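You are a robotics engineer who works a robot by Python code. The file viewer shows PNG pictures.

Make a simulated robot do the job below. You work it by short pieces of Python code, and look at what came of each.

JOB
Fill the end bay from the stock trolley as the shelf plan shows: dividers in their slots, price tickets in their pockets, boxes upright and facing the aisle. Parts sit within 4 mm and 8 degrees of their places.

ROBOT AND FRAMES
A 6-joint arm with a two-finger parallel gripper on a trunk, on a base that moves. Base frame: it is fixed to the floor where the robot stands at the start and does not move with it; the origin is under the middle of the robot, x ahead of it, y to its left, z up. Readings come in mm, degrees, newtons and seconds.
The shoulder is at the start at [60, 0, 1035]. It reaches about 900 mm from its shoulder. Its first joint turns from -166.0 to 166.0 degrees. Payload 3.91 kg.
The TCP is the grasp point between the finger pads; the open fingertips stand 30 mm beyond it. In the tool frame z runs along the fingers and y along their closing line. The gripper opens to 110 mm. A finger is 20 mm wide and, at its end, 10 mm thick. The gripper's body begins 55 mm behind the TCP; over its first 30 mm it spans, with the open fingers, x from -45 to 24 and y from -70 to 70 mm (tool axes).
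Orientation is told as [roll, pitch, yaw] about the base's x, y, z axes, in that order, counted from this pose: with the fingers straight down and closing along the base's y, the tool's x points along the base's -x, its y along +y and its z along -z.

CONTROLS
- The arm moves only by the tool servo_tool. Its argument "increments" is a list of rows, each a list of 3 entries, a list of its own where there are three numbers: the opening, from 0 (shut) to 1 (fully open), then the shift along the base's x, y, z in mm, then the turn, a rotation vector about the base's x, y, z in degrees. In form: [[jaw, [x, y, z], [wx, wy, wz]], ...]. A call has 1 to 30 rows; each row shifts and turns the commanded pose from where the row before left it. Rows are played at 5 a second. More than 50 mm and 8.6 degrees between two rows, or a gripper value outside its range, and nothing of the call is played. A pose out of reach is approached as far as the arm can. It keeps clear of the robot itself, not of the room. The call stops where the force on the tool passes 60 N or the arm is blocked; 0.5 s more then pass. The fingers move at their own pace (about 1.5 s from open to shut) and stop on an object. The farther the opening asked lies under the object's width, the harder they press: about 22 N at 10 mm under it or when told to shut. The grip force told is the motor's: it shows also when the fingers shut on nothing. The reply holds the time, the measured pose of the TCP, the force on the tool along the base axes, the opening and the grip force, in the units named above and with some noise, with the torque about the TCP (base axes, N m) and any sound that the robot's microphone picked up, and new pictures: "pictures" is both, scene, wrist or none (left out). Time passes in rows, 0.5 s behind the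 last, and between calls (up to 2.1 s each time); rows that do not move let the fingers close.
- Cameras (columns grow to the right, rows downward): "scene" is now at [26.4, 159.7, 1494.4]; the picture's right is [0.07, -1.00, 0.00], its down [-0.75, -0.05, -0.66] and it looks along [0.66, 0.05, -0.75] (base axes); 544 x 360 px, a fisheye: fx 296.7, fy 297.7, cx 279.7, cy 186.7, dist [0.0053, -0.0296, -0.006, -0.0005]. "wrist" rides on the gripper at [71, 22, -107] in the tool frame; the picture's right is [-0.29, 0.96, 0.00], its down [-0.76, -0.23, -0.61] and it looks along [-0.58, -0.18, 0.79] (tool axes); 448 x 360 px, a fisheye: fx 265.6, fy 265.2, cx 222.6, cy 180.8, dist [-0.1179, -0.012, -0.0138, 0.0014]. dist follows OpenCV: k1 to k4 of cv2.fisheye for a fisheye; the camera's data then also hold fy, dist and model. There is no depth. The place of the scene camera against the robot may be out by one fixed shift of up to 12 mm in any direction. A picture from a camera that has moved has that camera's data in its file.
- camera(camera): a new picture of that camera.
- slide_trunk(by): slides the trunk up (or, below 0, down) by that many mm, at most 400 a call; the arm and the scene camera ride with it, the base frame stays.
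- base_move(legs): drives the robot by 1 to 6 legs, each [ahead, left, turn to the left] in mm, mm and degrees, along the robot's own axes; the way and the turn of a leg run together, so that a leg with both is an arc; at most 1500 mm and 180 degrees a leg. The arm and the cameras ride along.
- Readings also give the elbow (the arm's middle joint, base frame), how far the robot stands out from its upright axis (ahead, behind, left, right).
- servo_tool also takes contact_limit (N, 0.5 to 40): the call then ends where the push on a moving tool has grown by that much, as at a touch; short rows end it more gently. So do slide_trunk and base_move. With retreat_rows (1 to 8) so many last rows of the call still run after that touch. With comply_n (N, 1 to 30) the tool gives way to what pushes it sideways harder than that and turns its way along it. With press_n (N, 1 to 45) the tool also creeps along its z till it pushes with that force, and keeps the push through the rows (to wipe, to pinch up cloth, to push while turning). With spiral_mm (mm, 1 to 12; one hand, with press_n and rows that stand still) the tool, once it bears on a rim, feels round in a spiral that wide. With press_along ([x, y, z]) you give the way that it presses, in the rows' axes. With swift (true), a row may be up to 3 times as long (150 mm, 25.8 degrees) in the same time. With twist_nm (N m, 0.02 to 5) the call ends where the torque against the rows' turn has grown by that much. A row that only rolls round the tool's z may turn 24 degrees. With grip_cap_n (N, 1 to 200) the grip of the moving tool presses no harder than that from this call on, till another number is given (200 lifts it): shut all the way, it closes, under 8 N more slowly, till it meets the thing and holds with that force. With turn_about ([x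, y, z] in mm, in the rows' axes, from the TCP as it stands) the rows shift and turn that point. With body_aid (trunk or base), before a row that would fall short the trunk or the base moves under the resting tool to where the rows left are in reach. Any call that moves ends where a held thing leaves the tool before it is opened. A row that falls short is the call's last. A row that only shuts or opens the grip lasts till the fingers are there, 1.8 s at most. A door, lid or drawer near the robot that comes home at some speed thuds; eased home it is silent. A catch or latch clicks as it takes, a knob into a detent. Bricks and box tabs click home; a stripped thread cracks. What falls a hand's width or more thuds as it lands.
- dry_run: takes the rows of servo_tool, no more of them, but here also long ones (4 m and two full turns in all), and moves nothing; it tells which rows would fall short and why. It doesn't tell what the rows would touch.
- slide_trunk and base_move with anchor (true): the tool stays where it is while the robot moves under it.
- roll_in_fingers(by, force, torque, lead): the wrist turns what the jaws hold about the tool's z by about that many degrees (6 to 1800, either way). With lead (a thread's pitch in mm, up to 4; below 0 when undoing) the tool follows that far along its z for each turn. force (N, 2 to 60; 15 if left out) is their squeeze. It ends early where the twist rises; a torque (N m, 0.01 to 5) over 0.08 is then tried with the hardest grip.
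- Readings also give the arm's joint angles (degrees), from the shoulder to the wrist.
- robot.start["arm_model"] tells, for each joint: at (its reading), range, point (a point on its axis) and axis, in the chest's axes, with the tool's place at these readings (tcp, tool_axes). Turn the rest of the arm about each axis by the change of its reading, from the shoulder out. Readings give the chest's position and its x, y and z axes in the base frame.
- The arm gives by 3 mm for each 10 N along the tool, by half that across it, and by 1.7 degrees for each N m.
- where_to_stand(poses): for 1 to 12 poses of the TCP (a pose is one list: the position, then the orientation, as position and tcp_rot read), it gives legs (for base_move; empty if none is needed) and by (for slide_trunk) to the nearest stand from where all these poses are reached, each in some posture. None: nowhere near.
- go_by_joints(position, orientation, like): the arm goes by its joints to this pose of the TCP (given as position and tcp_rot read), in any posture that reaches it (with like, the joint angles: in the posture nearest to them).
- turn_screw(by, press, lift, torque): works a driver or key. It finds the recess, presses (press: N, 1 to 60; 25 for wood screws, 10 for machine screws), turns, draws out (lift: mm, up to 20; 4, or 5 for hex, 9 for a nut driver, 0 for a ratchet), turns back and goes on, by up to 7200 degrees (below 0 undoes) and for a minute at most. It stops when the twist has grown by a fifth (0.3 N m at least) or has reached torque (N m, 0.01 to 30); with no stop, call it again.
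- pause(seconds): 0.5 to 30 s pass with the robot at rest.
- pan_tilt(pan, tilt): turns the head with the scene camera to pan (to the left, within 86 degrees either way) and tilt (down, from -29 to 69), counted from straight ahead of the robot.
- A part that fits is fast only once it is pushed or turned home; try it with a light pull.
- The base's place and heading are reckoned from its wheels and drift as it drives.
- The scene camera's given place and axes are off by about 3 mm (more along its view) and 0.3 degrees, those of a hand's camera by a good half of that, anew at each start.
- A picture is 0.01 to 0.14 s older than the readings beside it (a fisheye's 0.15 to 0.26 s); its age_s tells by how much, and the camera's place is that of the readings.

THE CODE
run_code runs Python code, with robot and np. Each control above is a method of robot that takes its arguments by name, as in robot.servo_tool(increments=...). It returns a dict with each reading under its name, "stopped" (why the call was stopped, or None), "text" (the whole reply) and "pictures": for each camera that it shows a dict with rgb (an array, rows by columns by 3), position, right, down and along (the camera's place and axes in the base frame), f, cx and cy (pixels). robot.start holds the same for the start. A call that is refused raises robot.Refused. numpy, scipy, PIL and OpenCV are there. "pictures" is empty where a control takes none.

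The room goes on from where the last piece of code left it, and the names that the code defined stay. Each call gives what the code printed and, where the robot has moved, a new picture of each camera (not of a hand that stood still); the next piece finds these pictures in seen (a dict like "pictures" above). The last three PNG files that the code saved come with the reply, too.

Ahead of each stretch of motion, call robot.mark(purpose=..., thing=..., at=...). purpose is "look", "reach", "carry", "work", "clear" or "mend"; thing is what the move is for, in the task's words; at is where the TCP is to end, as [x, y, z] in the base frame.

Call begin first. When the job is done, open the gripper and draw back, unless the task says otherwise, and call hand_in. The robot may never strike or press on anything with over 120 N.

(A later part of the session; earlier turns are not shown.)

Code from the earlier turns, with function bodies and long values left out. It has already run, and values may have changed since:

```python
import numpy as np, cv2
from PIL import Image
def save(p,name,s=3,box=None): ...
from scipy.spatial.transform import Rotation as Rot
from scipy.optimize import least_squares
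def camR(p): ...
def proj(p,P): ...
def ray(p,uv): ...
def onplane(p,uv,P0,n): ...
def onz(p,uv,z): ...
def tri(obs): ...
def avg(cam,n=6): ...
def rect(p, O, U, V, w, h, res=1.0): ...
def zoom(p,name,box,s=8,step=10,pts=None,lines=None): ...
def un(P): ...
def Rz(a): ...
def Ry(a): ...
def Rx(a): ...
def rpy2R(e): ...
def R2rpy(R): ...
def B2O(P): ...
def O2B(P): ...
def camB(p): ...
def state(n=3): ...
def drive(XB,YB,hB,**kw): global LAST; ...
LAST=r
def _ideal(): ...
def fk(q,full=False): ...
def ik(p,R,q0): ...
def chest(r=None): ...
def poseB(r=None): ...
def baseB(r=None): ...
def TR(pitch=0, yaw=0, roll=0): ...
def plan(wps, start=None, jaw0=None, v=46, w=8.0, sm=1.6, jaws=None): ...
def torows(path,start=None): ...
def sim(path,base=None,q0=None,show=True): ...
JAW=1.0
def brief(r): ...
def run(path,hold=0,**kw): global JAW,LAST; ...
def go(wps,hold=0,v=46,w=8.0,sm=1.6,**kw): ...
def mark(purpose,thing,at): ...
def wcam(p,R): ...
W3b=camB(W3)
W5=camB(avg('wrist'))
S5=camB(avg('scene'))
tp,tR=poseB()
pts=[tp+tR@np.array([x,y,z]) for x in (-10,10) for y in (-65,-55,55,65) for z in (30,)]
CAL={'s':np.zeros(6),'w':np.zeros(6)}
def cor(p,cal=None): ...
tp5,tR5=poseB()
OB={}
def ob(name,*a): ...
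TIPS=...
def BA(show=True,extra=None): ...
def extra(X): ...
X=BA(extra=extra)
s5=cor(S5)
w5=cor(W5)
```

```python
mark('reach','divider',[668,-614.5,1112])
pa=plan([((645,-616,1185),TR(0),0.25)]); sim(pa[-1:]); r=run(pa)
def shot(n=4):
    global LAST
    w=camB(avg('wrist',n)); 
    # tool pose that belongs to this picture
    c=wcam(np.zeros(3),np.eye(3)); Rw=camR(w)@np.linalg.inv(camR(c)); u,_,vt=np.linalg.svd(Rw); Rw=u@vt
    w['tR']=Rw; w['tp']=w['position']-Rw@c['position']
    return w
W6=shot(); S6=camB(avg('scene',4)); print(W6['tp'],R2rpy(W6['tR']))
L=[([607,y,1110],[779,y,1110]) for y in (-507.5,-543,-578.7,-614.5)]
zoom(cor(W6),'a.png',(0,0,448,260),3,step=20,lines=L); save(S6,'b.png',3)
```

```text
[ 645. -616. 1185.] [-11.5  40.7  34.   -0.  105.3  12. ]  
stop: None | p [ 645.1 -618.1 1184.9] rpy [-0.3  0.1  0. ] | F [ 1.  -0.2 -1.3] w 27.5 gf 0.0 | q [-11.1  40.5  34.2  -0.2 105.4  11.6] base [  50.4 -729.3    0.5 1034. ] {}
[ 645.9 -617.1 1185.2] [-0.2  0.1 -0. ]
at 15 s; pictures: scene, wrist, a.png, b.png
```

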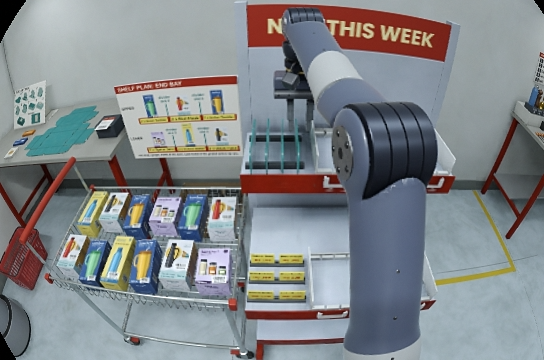

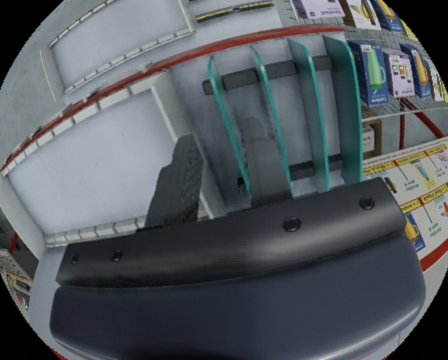

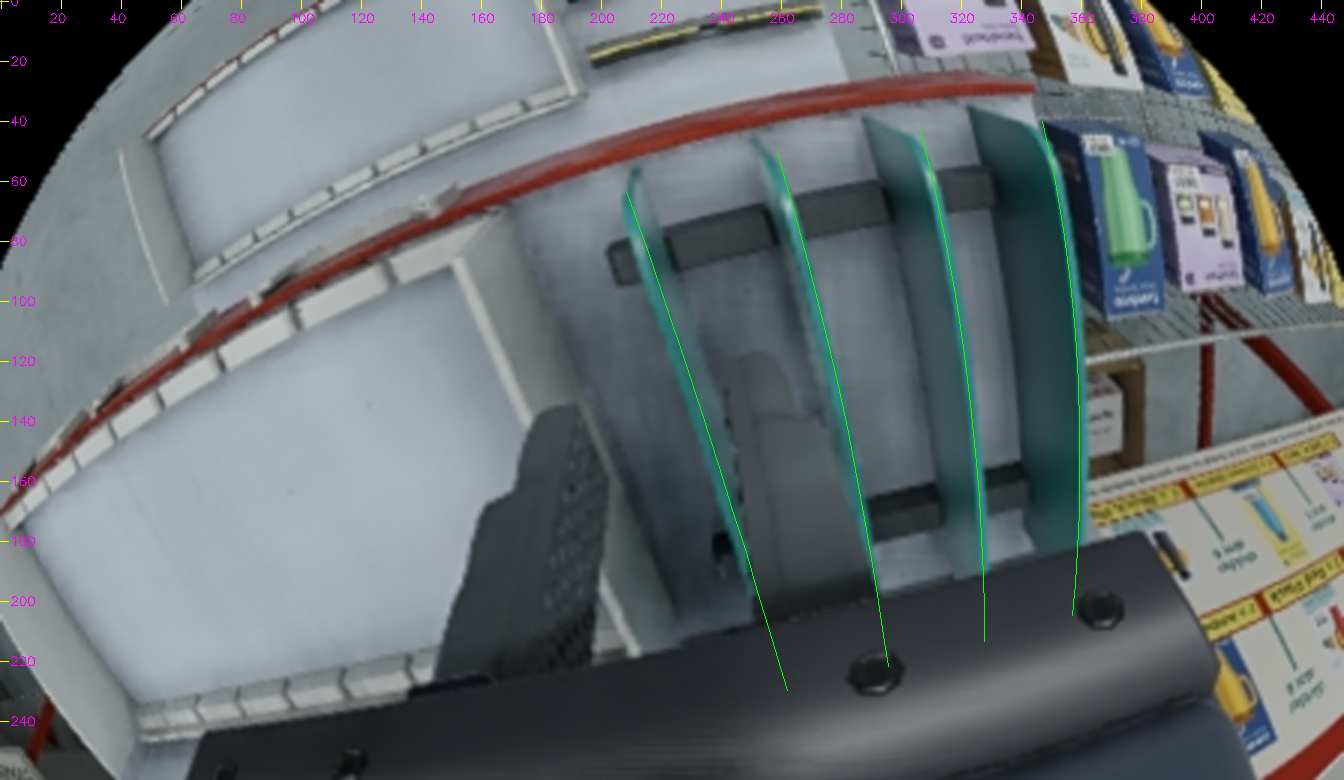

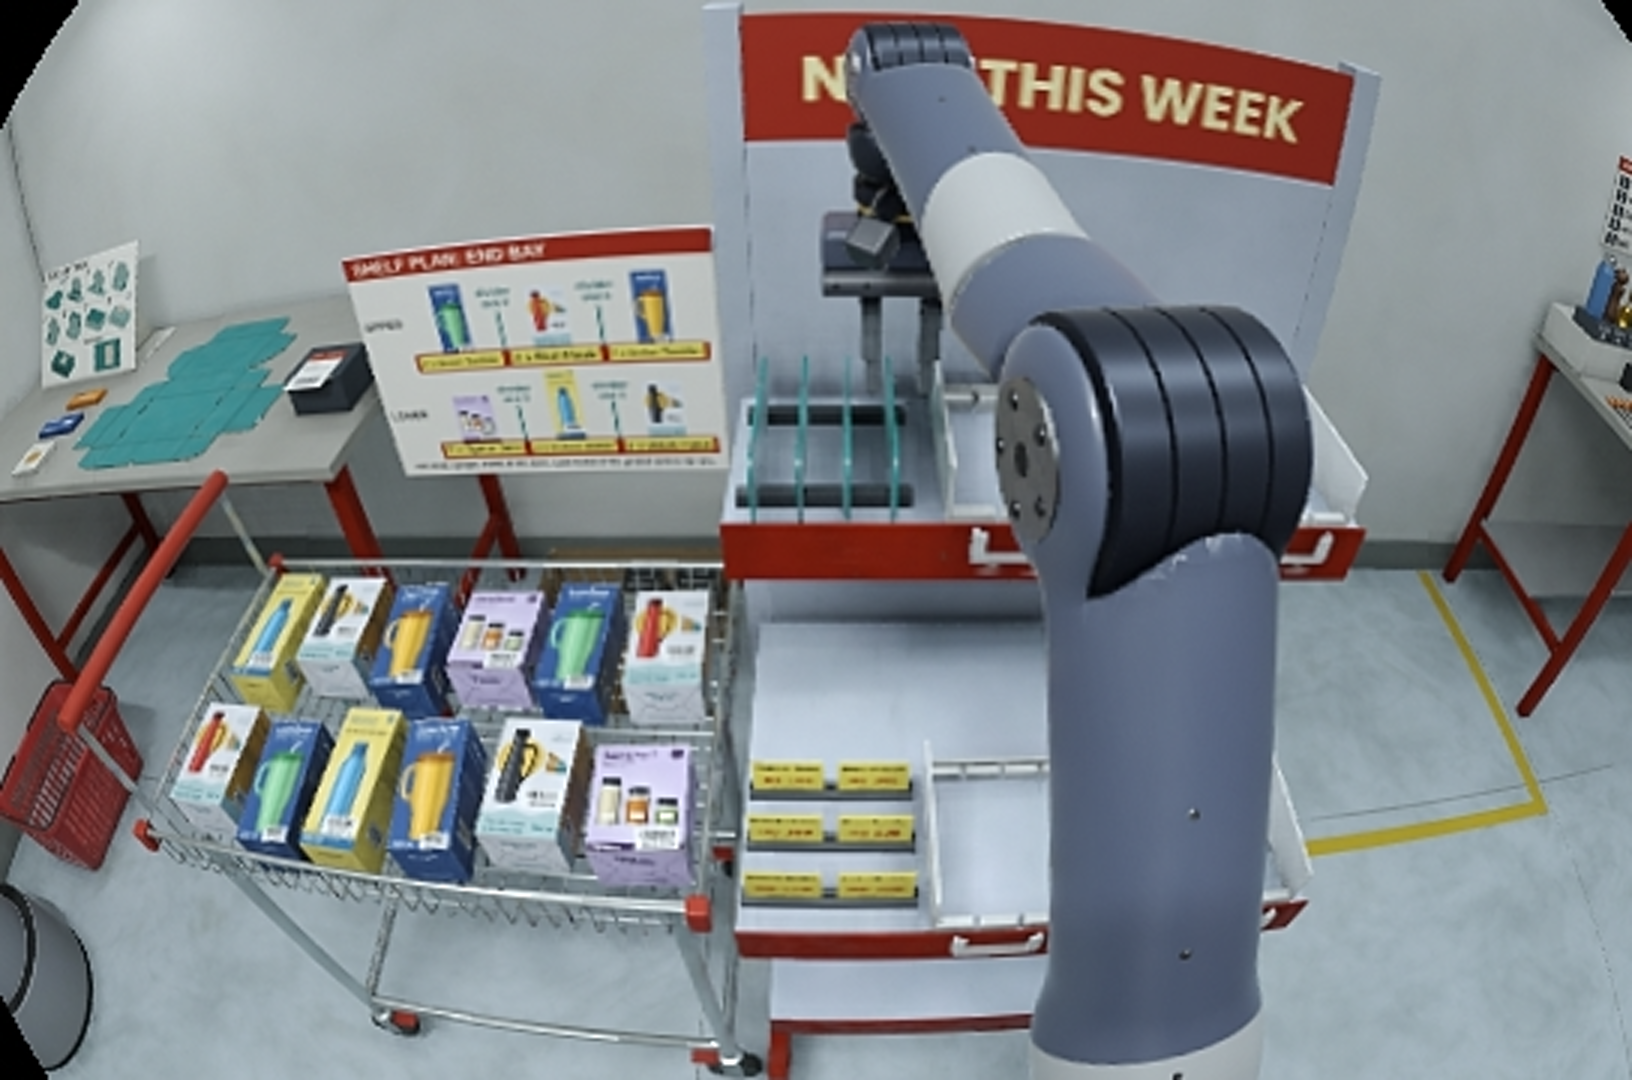

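```python
w6=cor(W6)
pts=[X[k] for k in X]
zoom(w6,'a.png',(0,0,210,190),7,pts=pts)
zoom(w6,'b.png',(30,130,300,260),6,pts=pts)
zoom(w6,'c.png',(150,10,370,130),7,pts=pts)
```

```text
at 15 s; pictures: a.png, b.png, c.png
```

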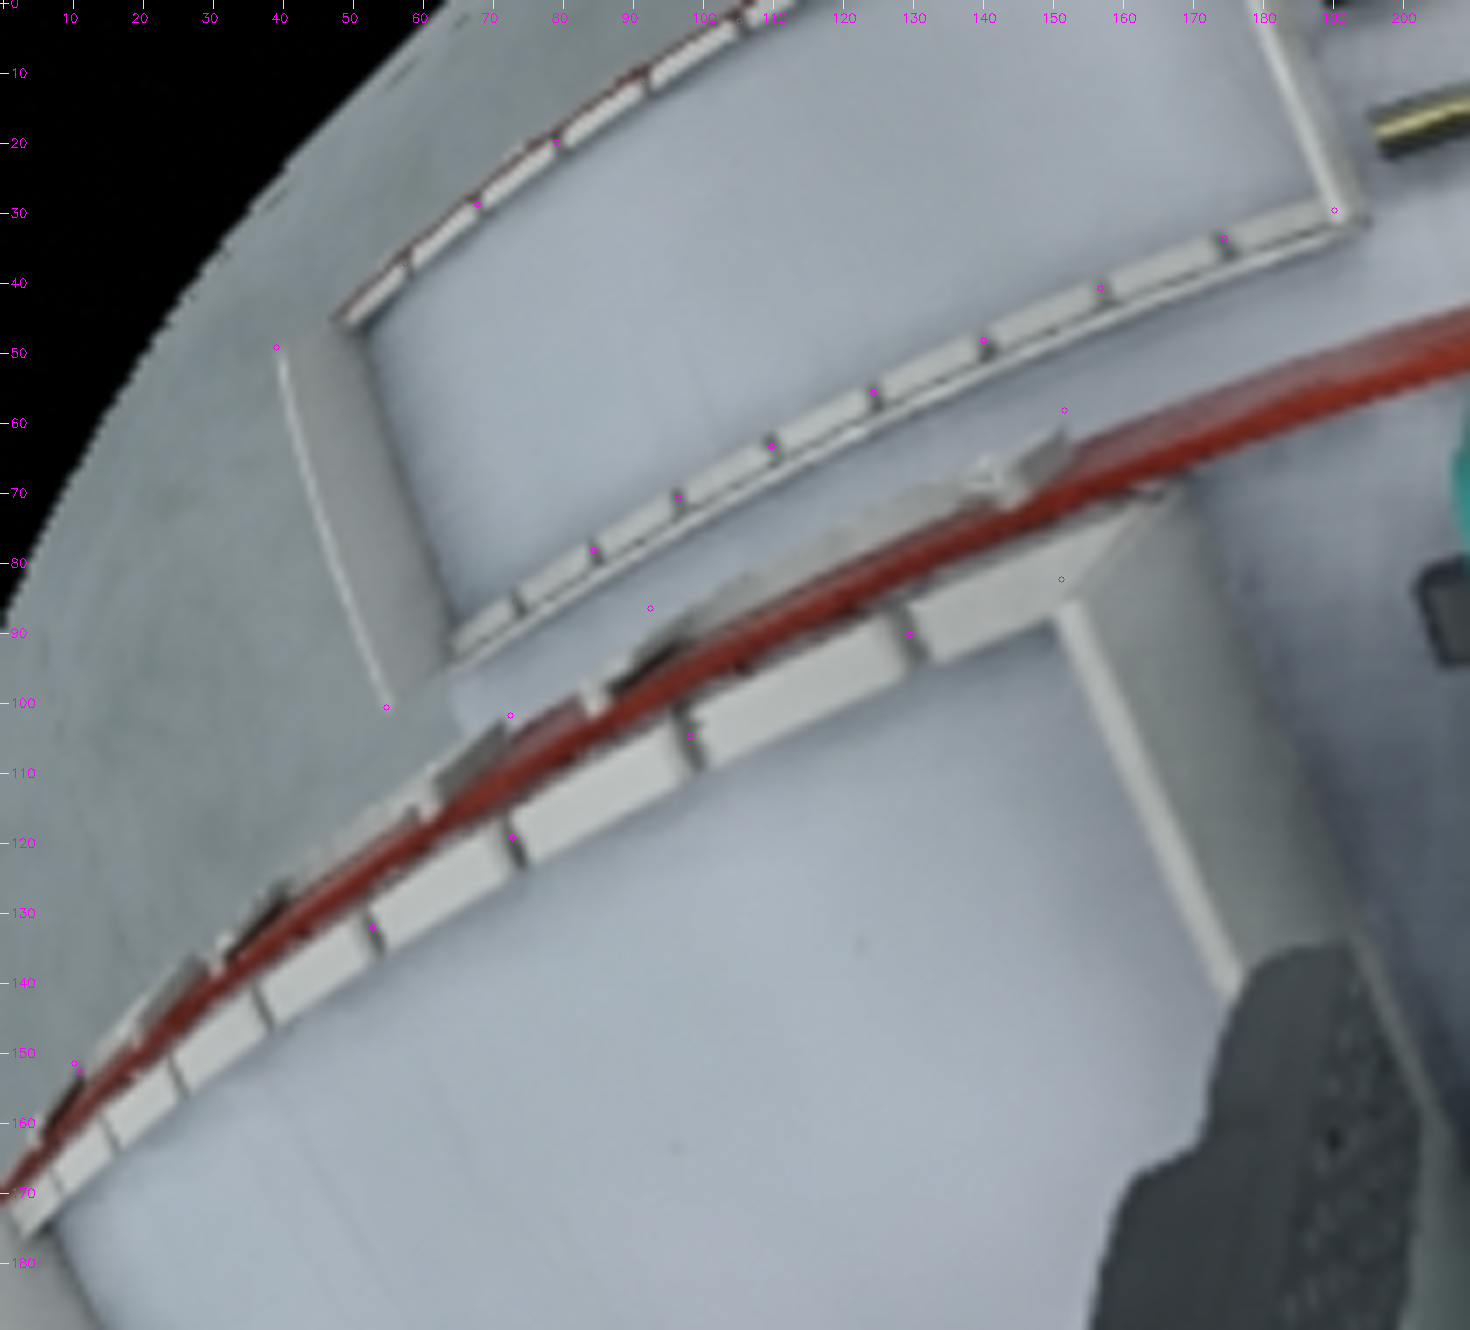

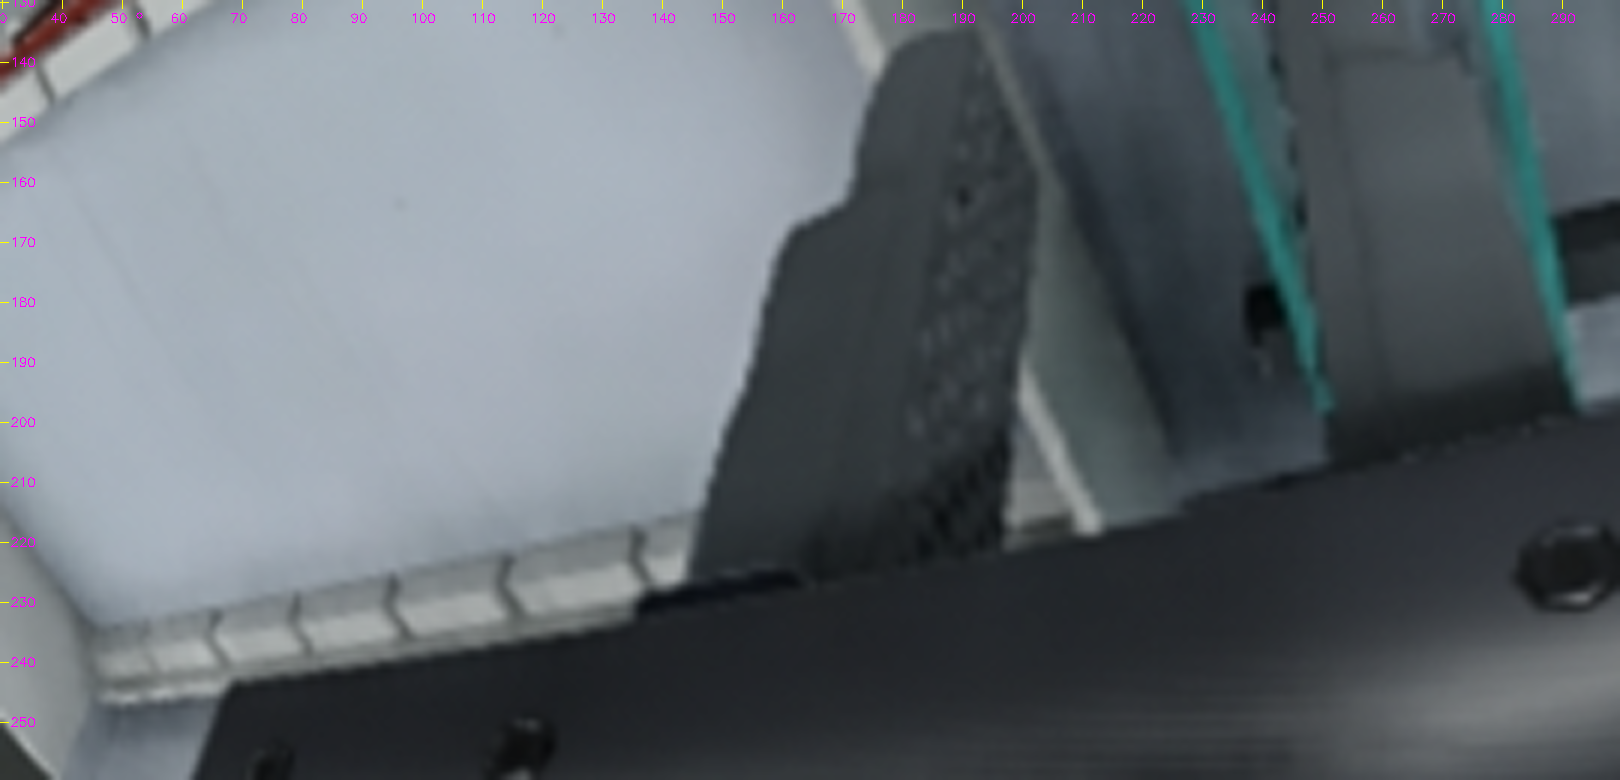

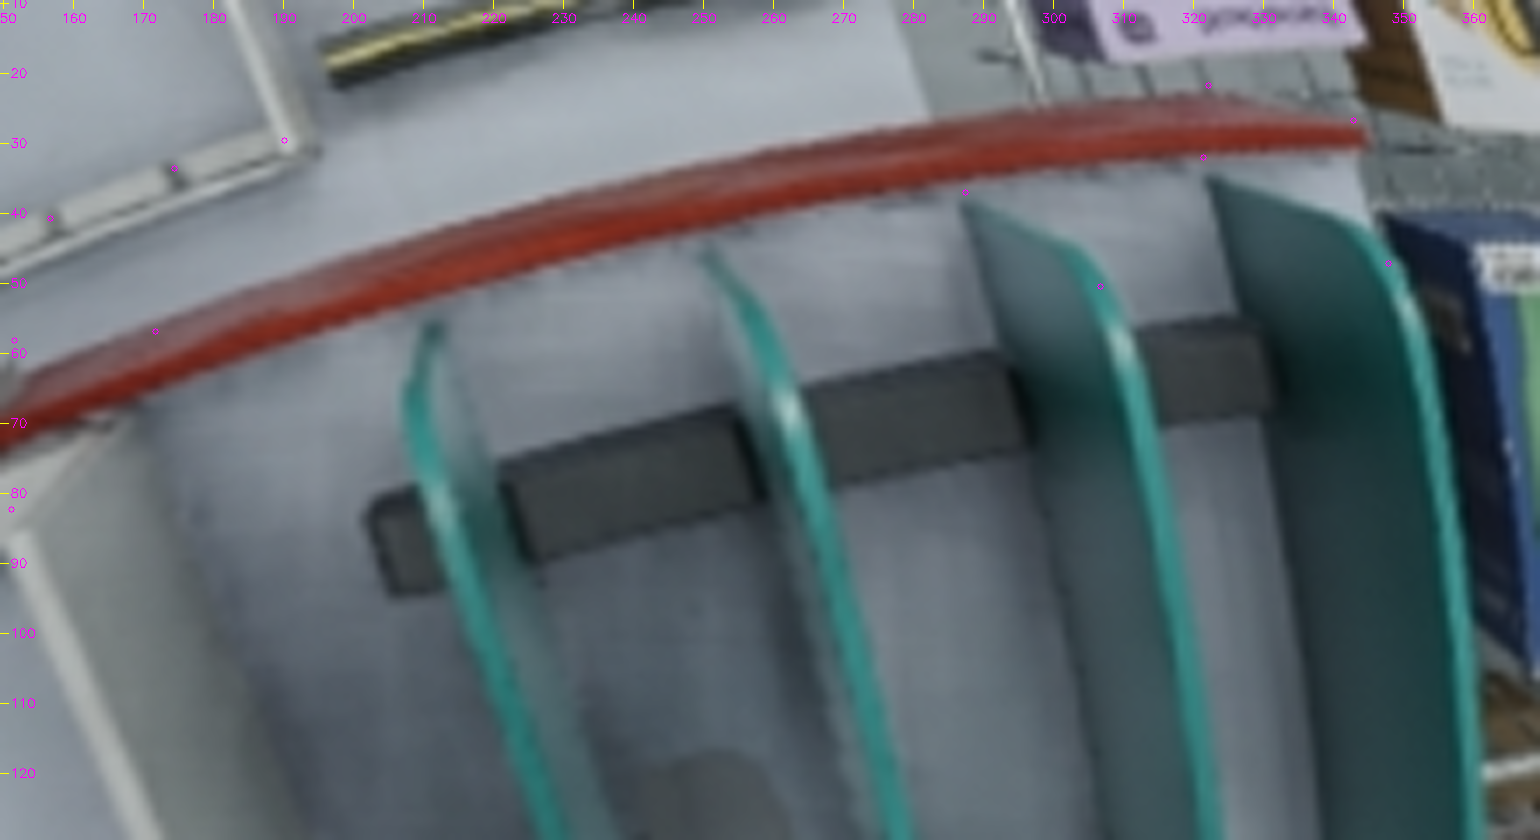

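```python
for k,uv in enumerate([(174.7,34.5),(157.5,41.5),(140.5,49),(124.7,56.3),(110,63.8),(96.7,71.2),(84.5,78.7),(73.5,86.3)],1): ob('Lr%d'%k,W6,uv)
for k,uv in zip((8,7,6,5,4),[(57.7,37.3),(68,28.8),(79.3,19.7),(92,11.3),(106,3.3)]): ob('Lf%d'%k,W6,uv)
for k,uv in enumerate([(129.5,90.5),(98.2,105),(73,119.8),(53,132.7),(37.3,143.7),(25,153.3),(15.5,161),(7.5,168)],1): ob('Uf%d'%k,W6,uv)
ob('Uf5',W5,(151.5,176.5)); ob('Uf6',S5,(409.3,171.5)); ob('Uf7',S5,(422.7,171.8)); ob('Uf8',W5,(93.3,193.5))
for k,a,b in [(3,(136.7,225),(351,133.2)),(4,(114.7,229.3),(364.7,133.7)),(5,(96,233),(377.7,134.2)),(6,(79.7,236),(390.5,135)),(8,(55,240),(414.3,136.3))]: ob('Ur%d'%k,W6,a,S5,b)
ob('L_lwR',W6,(190.5,31.5)); ob('L_rwR',W6,(55,101)); ob('L_rwF',W6,(39.5,50.5)); ob('U_TL',W6,(344,27.5)); ob('U_BL',W6,(323,23)); ob('U_lwF',W6,(152.5,86))
ob('D1b',W6,(322.5,35)); ob('D2b',W6,(287.7,38.5)); ob('D3b',W6,(250,45.3),S5,(281,173.5)); ob('D4b',W6,(212,55.5),S5,(297,173.7))
for k in ['D1h','D2h','Up1L','Up1R','Up2L','Up3R']: OB.pop(k)
def extra(X):
    r=[]
    for pre in ('Lr','Lf','Uf','Ur'):
        ks=[k for k in range(1,9) if pre+str(k) in X]; A=np.array([X[pre+str(k)] for k in ks]); 
        r+=list((A[:,1]+40*np.array(ks)-(A[:,1]+40*np.array(ks)).mean())/0.3)
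    z=np.array([X[k][2] for k in X if k[:2] in('Lr','Lf')]); r+=list((z-z.mean())/0.3)
    z=np.array([X[k][2] for k in X if k[:2] in('Uf','Ur')]); r+=list((z-z.mean())/0.3)
    r+=[(X['U_BL'][2]-X['U_BR'][2])/.5,(X['L_lwR'][2]-X['L_rwR'][2])/.5,(X['L_rwF'][2]-X['L_rwR'][2])/.5]
    return r
X=BA(extra=extra)
def ortho(p,name,x0,x1,y0,y1,z,res=0.2,grid=10):
    # top view: up = +X, right = -Y ; y0>y1
    im=np.ascontiguousarray(rect(p,[x1,y0,z],[0,-1,0],[-1,0,0],y0-y1,x1-x0,res))
    for y in range(int(np.ceil(y1/grid))*grid,int(y0)+1,grid):
        u=int(round((y0-y)/res)); cv2.line(im,(u,0),(u,8),(255,255,0),1); cv2.putText(im,str(y),(u-18,22),0,0.4,(255,0,255),1)
    for x in range(int(np.ceil(x0/grid))*grid,int(x1)+1,grid):
        v=int(round((x1-x)/res)); cv2.line(im,(0,v),(8,v),(255,255,0),1); cv2.putText(im,str(x),(10,v+4),0,0.4,(255,0,255),1)
    if name: Image.fromarray(im).save(name)
    return im
w6=cor(W6)
Image.fromarray(np.vstack([ortho(w6,None,760,810,-640,-940,1060),ortho(w6,None,585,635,-640,-940,1060),ortho(w6,None,560,610,-640,-940,751),ortho(cor(W5),None,560,610,-640,-940,751)])).save('a.png')
ortho(w6,'b.png',590,790,-480,-680,1110,0.2)
```

```text
scene [-6.28, -4.6, -4.88, -0.55, 0.14, 0.07] wrist [0.93, -0.96, 2.5, -0.04, 0.02, 0.24] [29.8  1. ] cost 31.238941673948272
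L_lwR [ 586.2 -659.8  794.8] [[0.1, 0.1], [-0.2, 0.7], [0.2, -0.5]]
L_rwR [  588.3 -1020.5   794.8] [[-0.2, 0.4], [-0.2, 0.1], [0.1, 0.1]]
L_rwF [  411.7 -1021.    794.8] [[-0.1, -0.1], [-0.1, 0.4], [-0.2, -0.7]]
Lr1 [ 582.3 -699.5  748.4] [[0.4, 0.1], [-0.3, 0.5], [-0.1, -0.1]]
Lr2 [ 582.8 -739.5  748.4] [[0.1, 0.1], [0.0, 0.3], [-0.5, -0.1]]
Lr3 [ 583.3 -779.6  748.4] [[-0.2, 0.0], [0.0, 0.3], [-0.2, -0.2]]
Lr4 [ 583.1 -819.6  748.4] [[-0.0, 0.1], [0.4, 0.1], [-0.1, -0.1]]
Lr5 [ 583.3 -859.6  748.4] [[-0.1, 0.1], [0.1, 0.0], [0.1, -0.1]]
Lr6 [ 583.2 -899.6  748.4] [[0.3, 0.2], [0.2, 0.2], [0.0, -0.1]]
Lr7 [ 583.4 -939.6  748.4] [[-0.3, 0.3], [0.1, 0.2], [0.1, -0.1]]
Lr8 [ 583.9 -979.7  748.5] [[0.0, 0.1], [0.6, 0.2], [0.1, -0.4]]
Lf3 [ 414.8 -779.8  748.4] [[0.0, -0.2], [-0.1, -0.1]]
Lf4 [ 414.9 -819.8  748.4] [[-0.2, -0.2], [0.1, 0.1], [-0.6, -0.4]]
Lf5 [ 414.3 -859.8  748.4] [[-0.3, -0.0], [0.1, -0.1], [-0.3, 0.1]]
Lf6 [ 413.9 -899.7  748.4] [[0.2, 0.1], [0.1, -0.1], [-0.1, 0.3]]
Lf7 [ 414.8 -939.8  748.4] [[-0.0, -0.0], [0.1, -0.1], [-0.1, 0.1]]
Lf8 [ 414.4 -979.8  748.4] [[-0.0, 0.2], [0.3, 0.0], [-0.1, 0.1]]
U_TL [ 602.9 -480.6 1055.1] [[-0.2, -0.3], [0.1, -0.2], [-0.2, 0.1]]
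U_BL [ 602.9 -480.1  994.4] [[0.1, 0.2], [0.2, 0.2], [-0.1, -0.0]]
U_BR [  604.8 -1037.9   994.5] [[-0.1, 0.4], [-0.0, 0.2]]
Uf1 [ 614.3 -699.2 1059.2] [[-0.4, -0.2], [-0.1, -0.3], [0.0, 0.1]]
Uf2 [ 613.8 -739.1 1059.1] [[-0.2, -0.0], [-0.6, -0.1], [-0.1, 0.2]]
Uf3 [ 614.5 -779.2 1059.1] [[-0.6, -0.2], [-0.1, -0.0], [-0.1, 0.0]]
Uf4 [ 615.  -819.3 1059.1] [[-0.3, -0.1], [0.1, -0.0], [-0.1, -0.0]]
U_lwF [ 610.  -658.9 1106.3] [[0.3, 0.3], [-0.1, 1.0], [0.2, -0.3]]
Umark [ 603.7 -657.7 1020.5] [[0.1, 0.1], [0.1, 0.1]]
D1b [ 611.2 -505.4 1048.5] [[0.1, 0.8], [-0.1, 0.6], [0.1, -0.1]]
D2b [ 610.9 -542.5 1048.7] [[0.4, 0.6], [0.1, 0.3], [0.1, -0.1]]
Uf5 [ 615.3 -859.3 1059.2] [[-0.1, 0.2], [0.8, -0.8]]
Uf6 [ 615.  -899.3 1059.1] [[-0.1, -0.1], [-0.3, -0.2]]
Uf7 [ 614.5 -939.2 1059.1] [[-0.3, 0.1], [0.0, -0.0]]
Uf8 [ 615.8 -979.2 1059.1] [[0.5, 0.8], [-0.9, -0.4]]
Ur3 [ 782.  -778.8 1059.1] [[0.1, -0.1], [0.6, -0.1]]
Ur4 [ 782.4 -818.8 1059.1] [[0.1, -0.1], [0.2, -0.2]]
Ur5 [ 783.2 -858.8 1059.1] [[0.1, -0.1], [0.2, -0.3]]
Ur6 [ 783.3 -898.8 1059.2] [[0.2, -0.4], [0.1, -0.5]]
Ur8 [ 784.6 -978.8 1059.1] [[0.0, -0.2], [0.1, -0.6]]
D3b [ 610.5 -579.4 1050.5] [[0.1, -0.0], [0.3, 0.0]]
D4b [ 611.1 -615.6 1049.7] [[-0.1, 0.0], [-0.4, 0.0]]
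[[0.5, -0.7], [0.2, -0.3], [-0.2, -0.0], [-0.2, -0.4], [0.9, 0.5], [-0.3, 0.2], [0.2, -0.8]]
at 15 s; pictures: a.png, b.png
```

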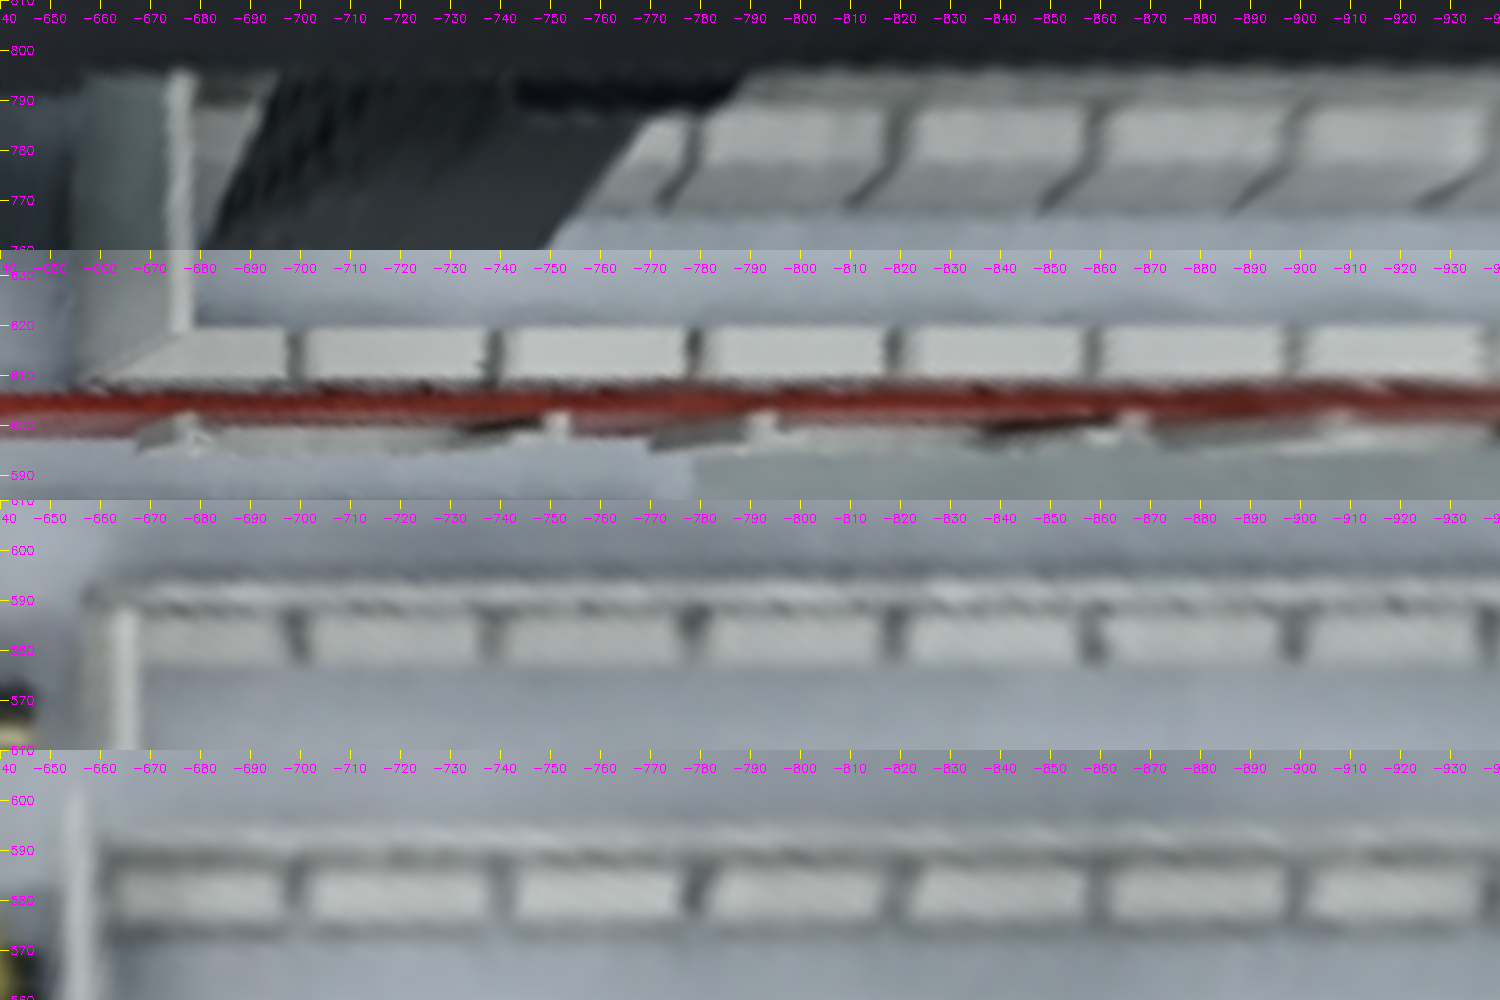

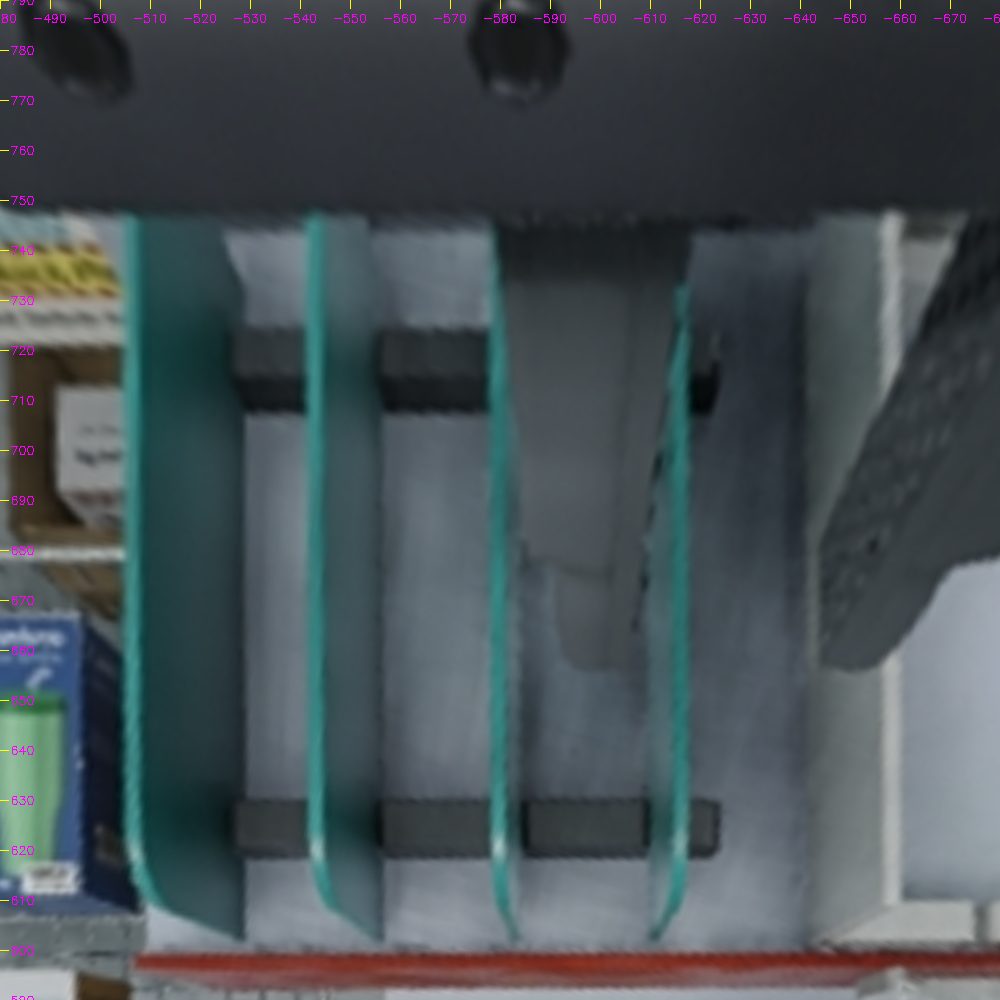

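```python
CUR=None
def now(n=3):
    w=shot(n); return w['tp'],w['tR']
def run(path,hold=0,start=None,**kw):
    global LAST,JAW
    rows=torows(path,start)+[[float(path[-1][2]),[0,0,0],[0,0,0]]]*hold
    for i in range(0,len(rows),30):
        LAST=robot.servo_tool(increments=rows[i:i+30],**kw); JAW=rows[min(i+29,len(rows)-1)][0]
        if LAST['stopped']: break
    brief(LAST); return LAST
def go(wps,hold=0,v=46,w=8.0,sm=1.6,then=None,start=None,**kw):
    st=start or now(); pa=plan(wps,start=st,v=v,w=w,sm=sm)
    if then is not None: pa=pa+[(pa[-1][0],pa[-1][1],then)]
    return run(pa,hold=hold,start=st,**kw)
r=go([((668,-616,1160),TR(0),0.2),((668,-616,1108),None,0.2,25)],then=0.0,hold=1)
W7=shot(); print(W7['tp'],R2rpy(W7['tR'])); print(r['text'])
save(W7,'a.png',3)
```

```text
stop: None | p [ 666.6 -616.  1109. ] rpy [ 0.2  0.  -0.1] | F [ 0.3 -0.4 -0.9] w 2.1 gf 21.9 | q [-10.7  43.6  42.2   0.1  94.   11.2] base [  50.4 -729.3    0.5 1034. ] {}
[ 668.  -615.9 1107.4] [ 0.1 -0.   0. ]
clock: 17.0
position: [900.8, -111.3, 1109.0]
tcp_rot: [0.2, 0.0, 35.6]
contact_force: [0.5, -0.1, -0.9]
mean force: [-0.01, 0.0, 0.15]
ft_torque: [0.03, 0.0, 0.01]
grip_width: 2.1
gripper_force: 21.9
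joint angles: [-10.7, 43.6, 0.0, 42.2, 0.1, 94.0, 11.2]
elbow: [670.1, -358.5, 1318.9]
joints allow a turn about the tool's z of: [160.0, -180.0]
trunk travel left (down, up): [-475.0, 115.0]
robot x, y, heading: [466.5, -562.8, 36.2]
stands out: [664.0, 296.0, 296.0, 296.0]
chest position: [466.3, -561.2, 1034.0]
chest axes: [[0.8058, 0.5922, -0.001], [-0.5922, 0.8058, -0.0007], [0.0004, 0.0012, 1.0]]
head pan, tilt: [0.0, 41.9]
at 17 s; pictures: scene, wrist, a.png
```

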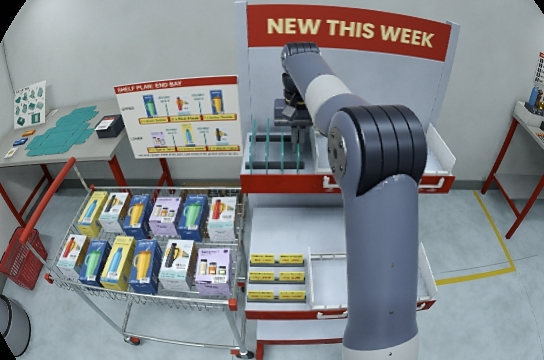

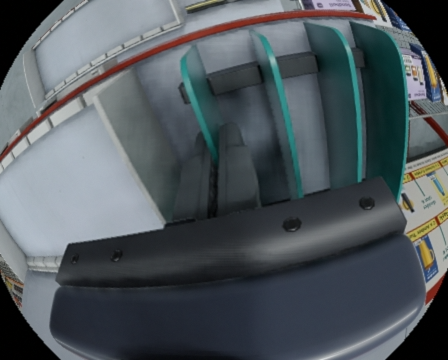

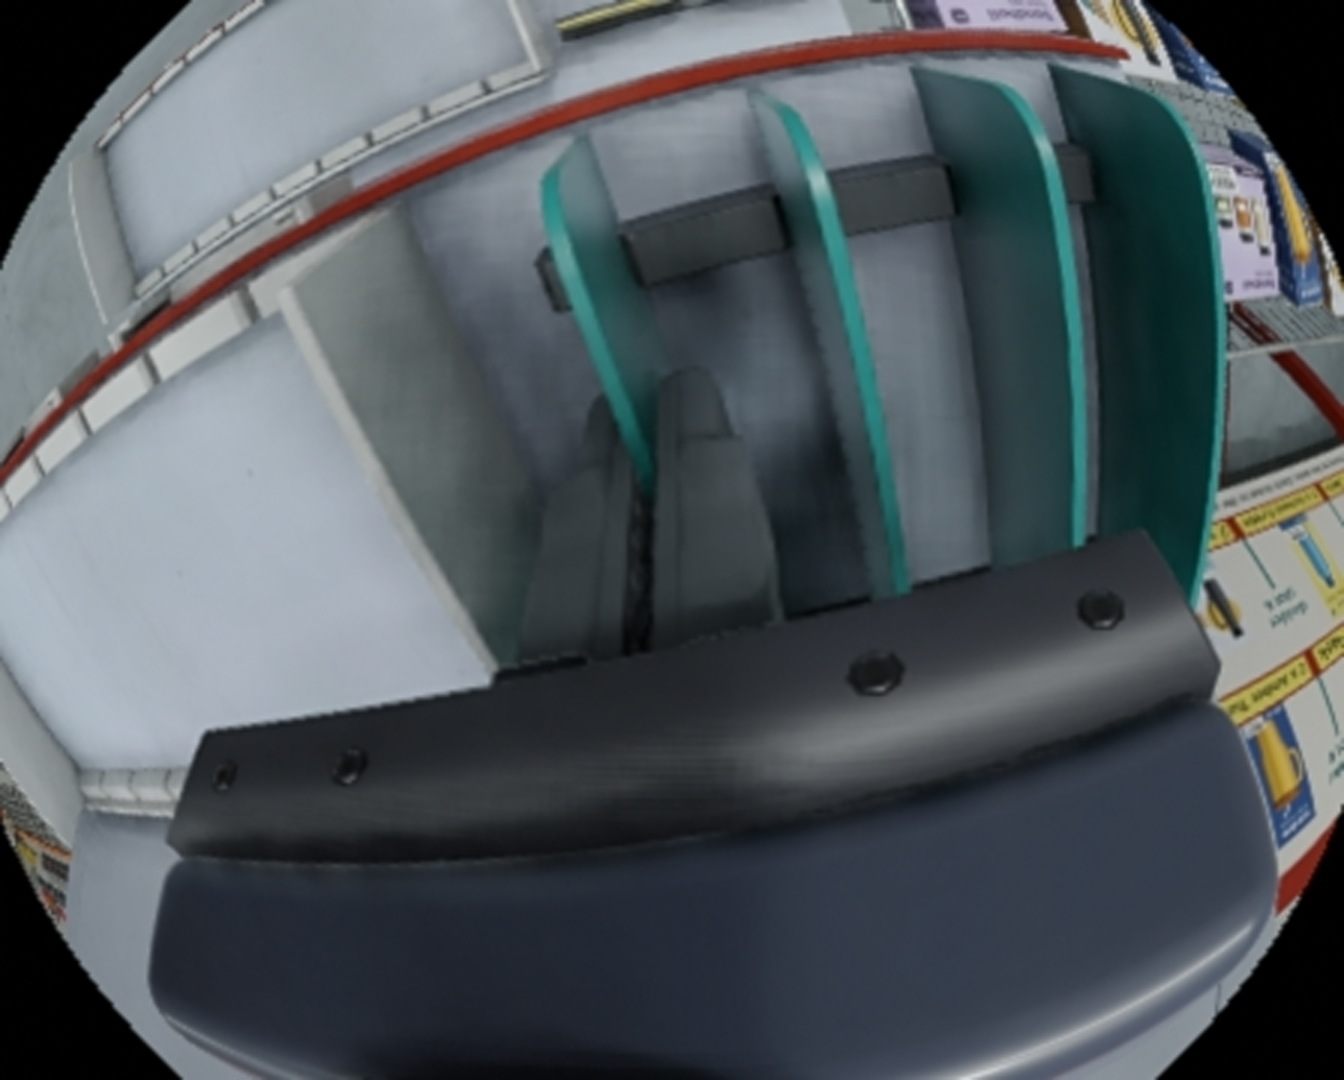

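```python
mark('carry','divider',[668.5,-779.1,1107.5])
r=go([((668,-616,1135),None,0,25),((668,-620,1186),None),((668.5,-775,1186),TR(0,0.2)),((668.5,-779.1,1150),None),((668.5,-779.1,1126),None,0,20)])
W8=shot(); print(W8['tp'],R2rpy(W8['tR']))
w8=cor(W8)
zoom(w8,'a.png',(130,10,290,180),8,pts=[X['Uf3'],X['Uf2'],X['Uf4']])
Image.fromarray(np.hstack([ortho(w8,None,595,680,-750,-810,1059,0.1),ortho(w8,None,595,680,-750,-810,1067.5,0.1)])).save('b.png')
```

```text
stop: None | p [ 667.4 -778.6 1126.1] rpy [ 0.2  0.  -0.1] | F [0.1 0.5 0.1] w 2.1 gf 22.5 | q [ 6.  41.9 41.9  0.2 96.  -5.4] base [  50.4 -729.3    0.5 1034. ] {}
[ 668.2 -779.6 1127.1] [ 0.2 -0.  -0. ]
at 20 s; pictures: scene, wrist, a.png, b.png
```

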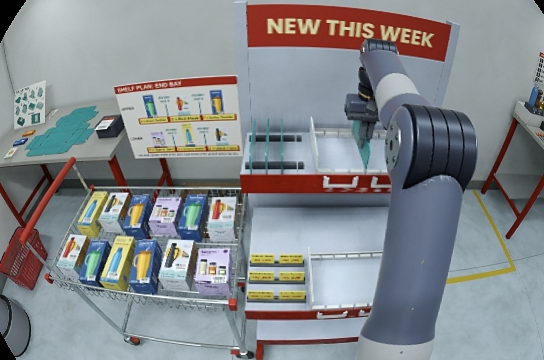

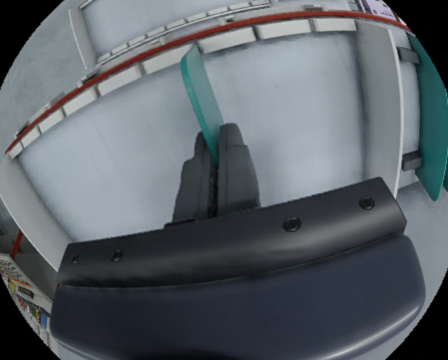

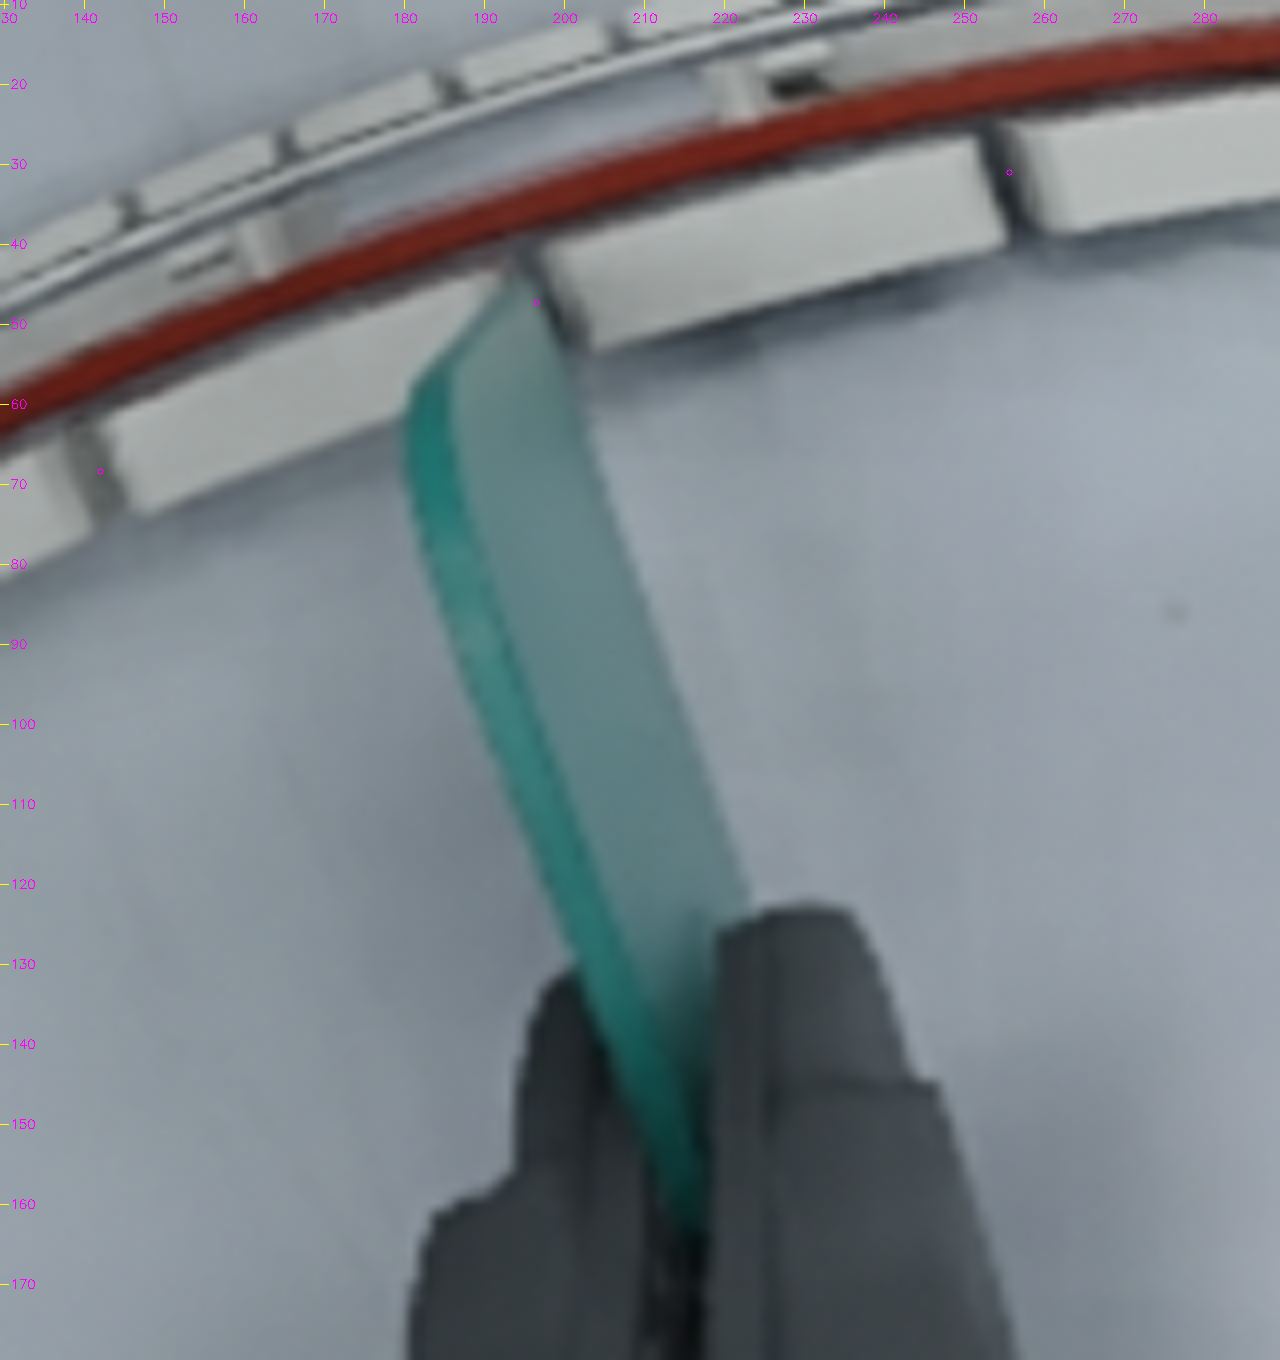

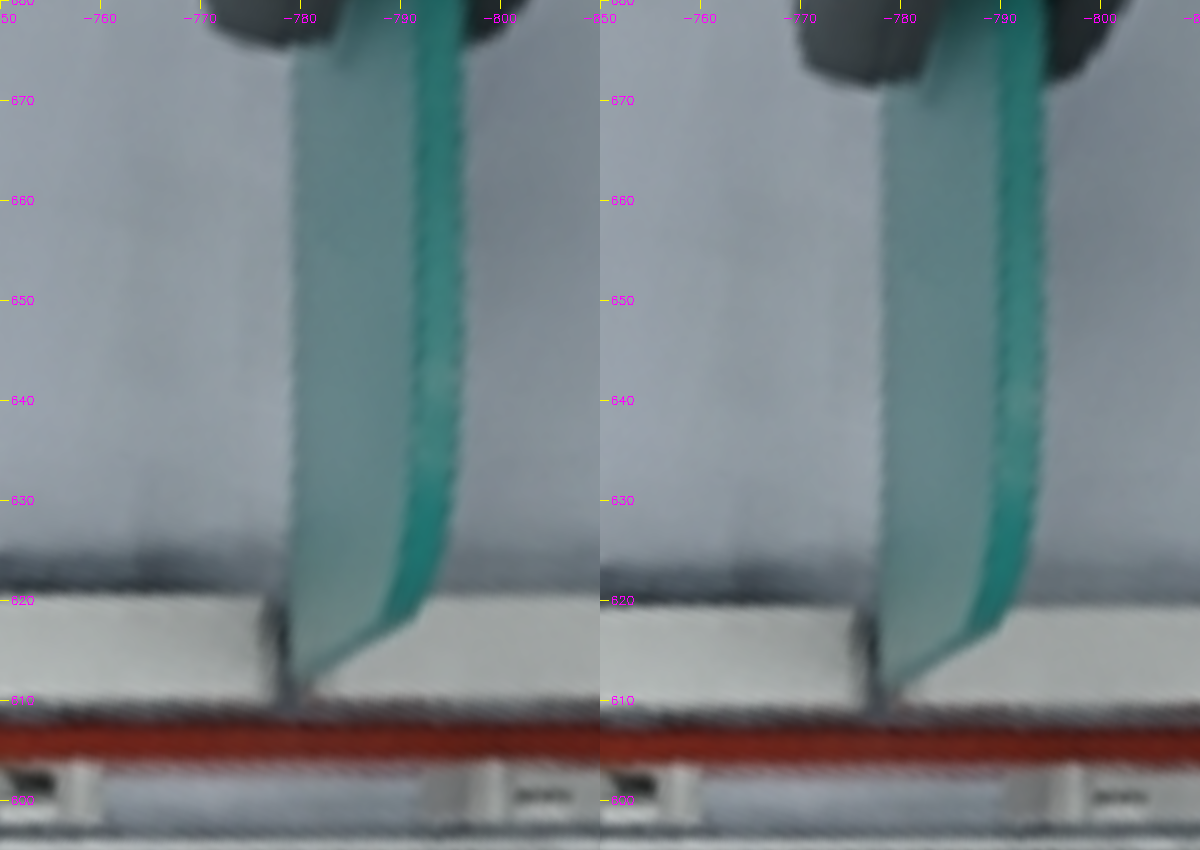

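```python
mark('work','divider',[668.4,-779,1106])
r=go([((668.4,-779.0,1120),TR(0,0.15),0,6),((668.4,-779.0,1105.5),None,0,4)],sm=0.8,contact_limit=10)
W9=shot(); print(W9['tp'],R2rpy(W9['tR'])); print(r['text'][:420])
zoom(cor(W9),'a.png',(130,10,290,180),6,pts=[X['Uf3'],X['Uf2'],X['Uf4']])
```

```text
stop: None | p [ 668.5 -778.5 1108.5] rpy [0.  0.  0.4] | F [ 0.8 -1.5  5.9] w 2.1 gf 22.1 | q [ 5.9 42.1 44.7  0.  93.  -5.6] base [  50.4 -729.3    0.5 1034.2] {}
[ 668.1 -779.1 1107.9] [-0.   0.   0.4]
clock: 21.2
position: [997.1, -242.1, 1108.5]
tcp_rot: [0.0, 0.0, 36.1]
contact_force: [1.5, -0.8, 5.9]
ft_torque: [-0.17, 0.09, -0.07]
grip_width: 2.1
gripper_force: 22.1
joint angles: [5.9, 42.1, 0.0, 44.7, 0.0, 93.0, -5.6]
elbow: [706.5, -415.5, 1323.7]
joints allow a turn about the tool's z of: [170.0, -160.0]
trunk travel left (down, up): [-475.0, 115.0]
robot x, y, heading: [466.5, -562.8, 36.2]
stands out: [66
at 21 s; pictures: scene, wrist, a.png
```

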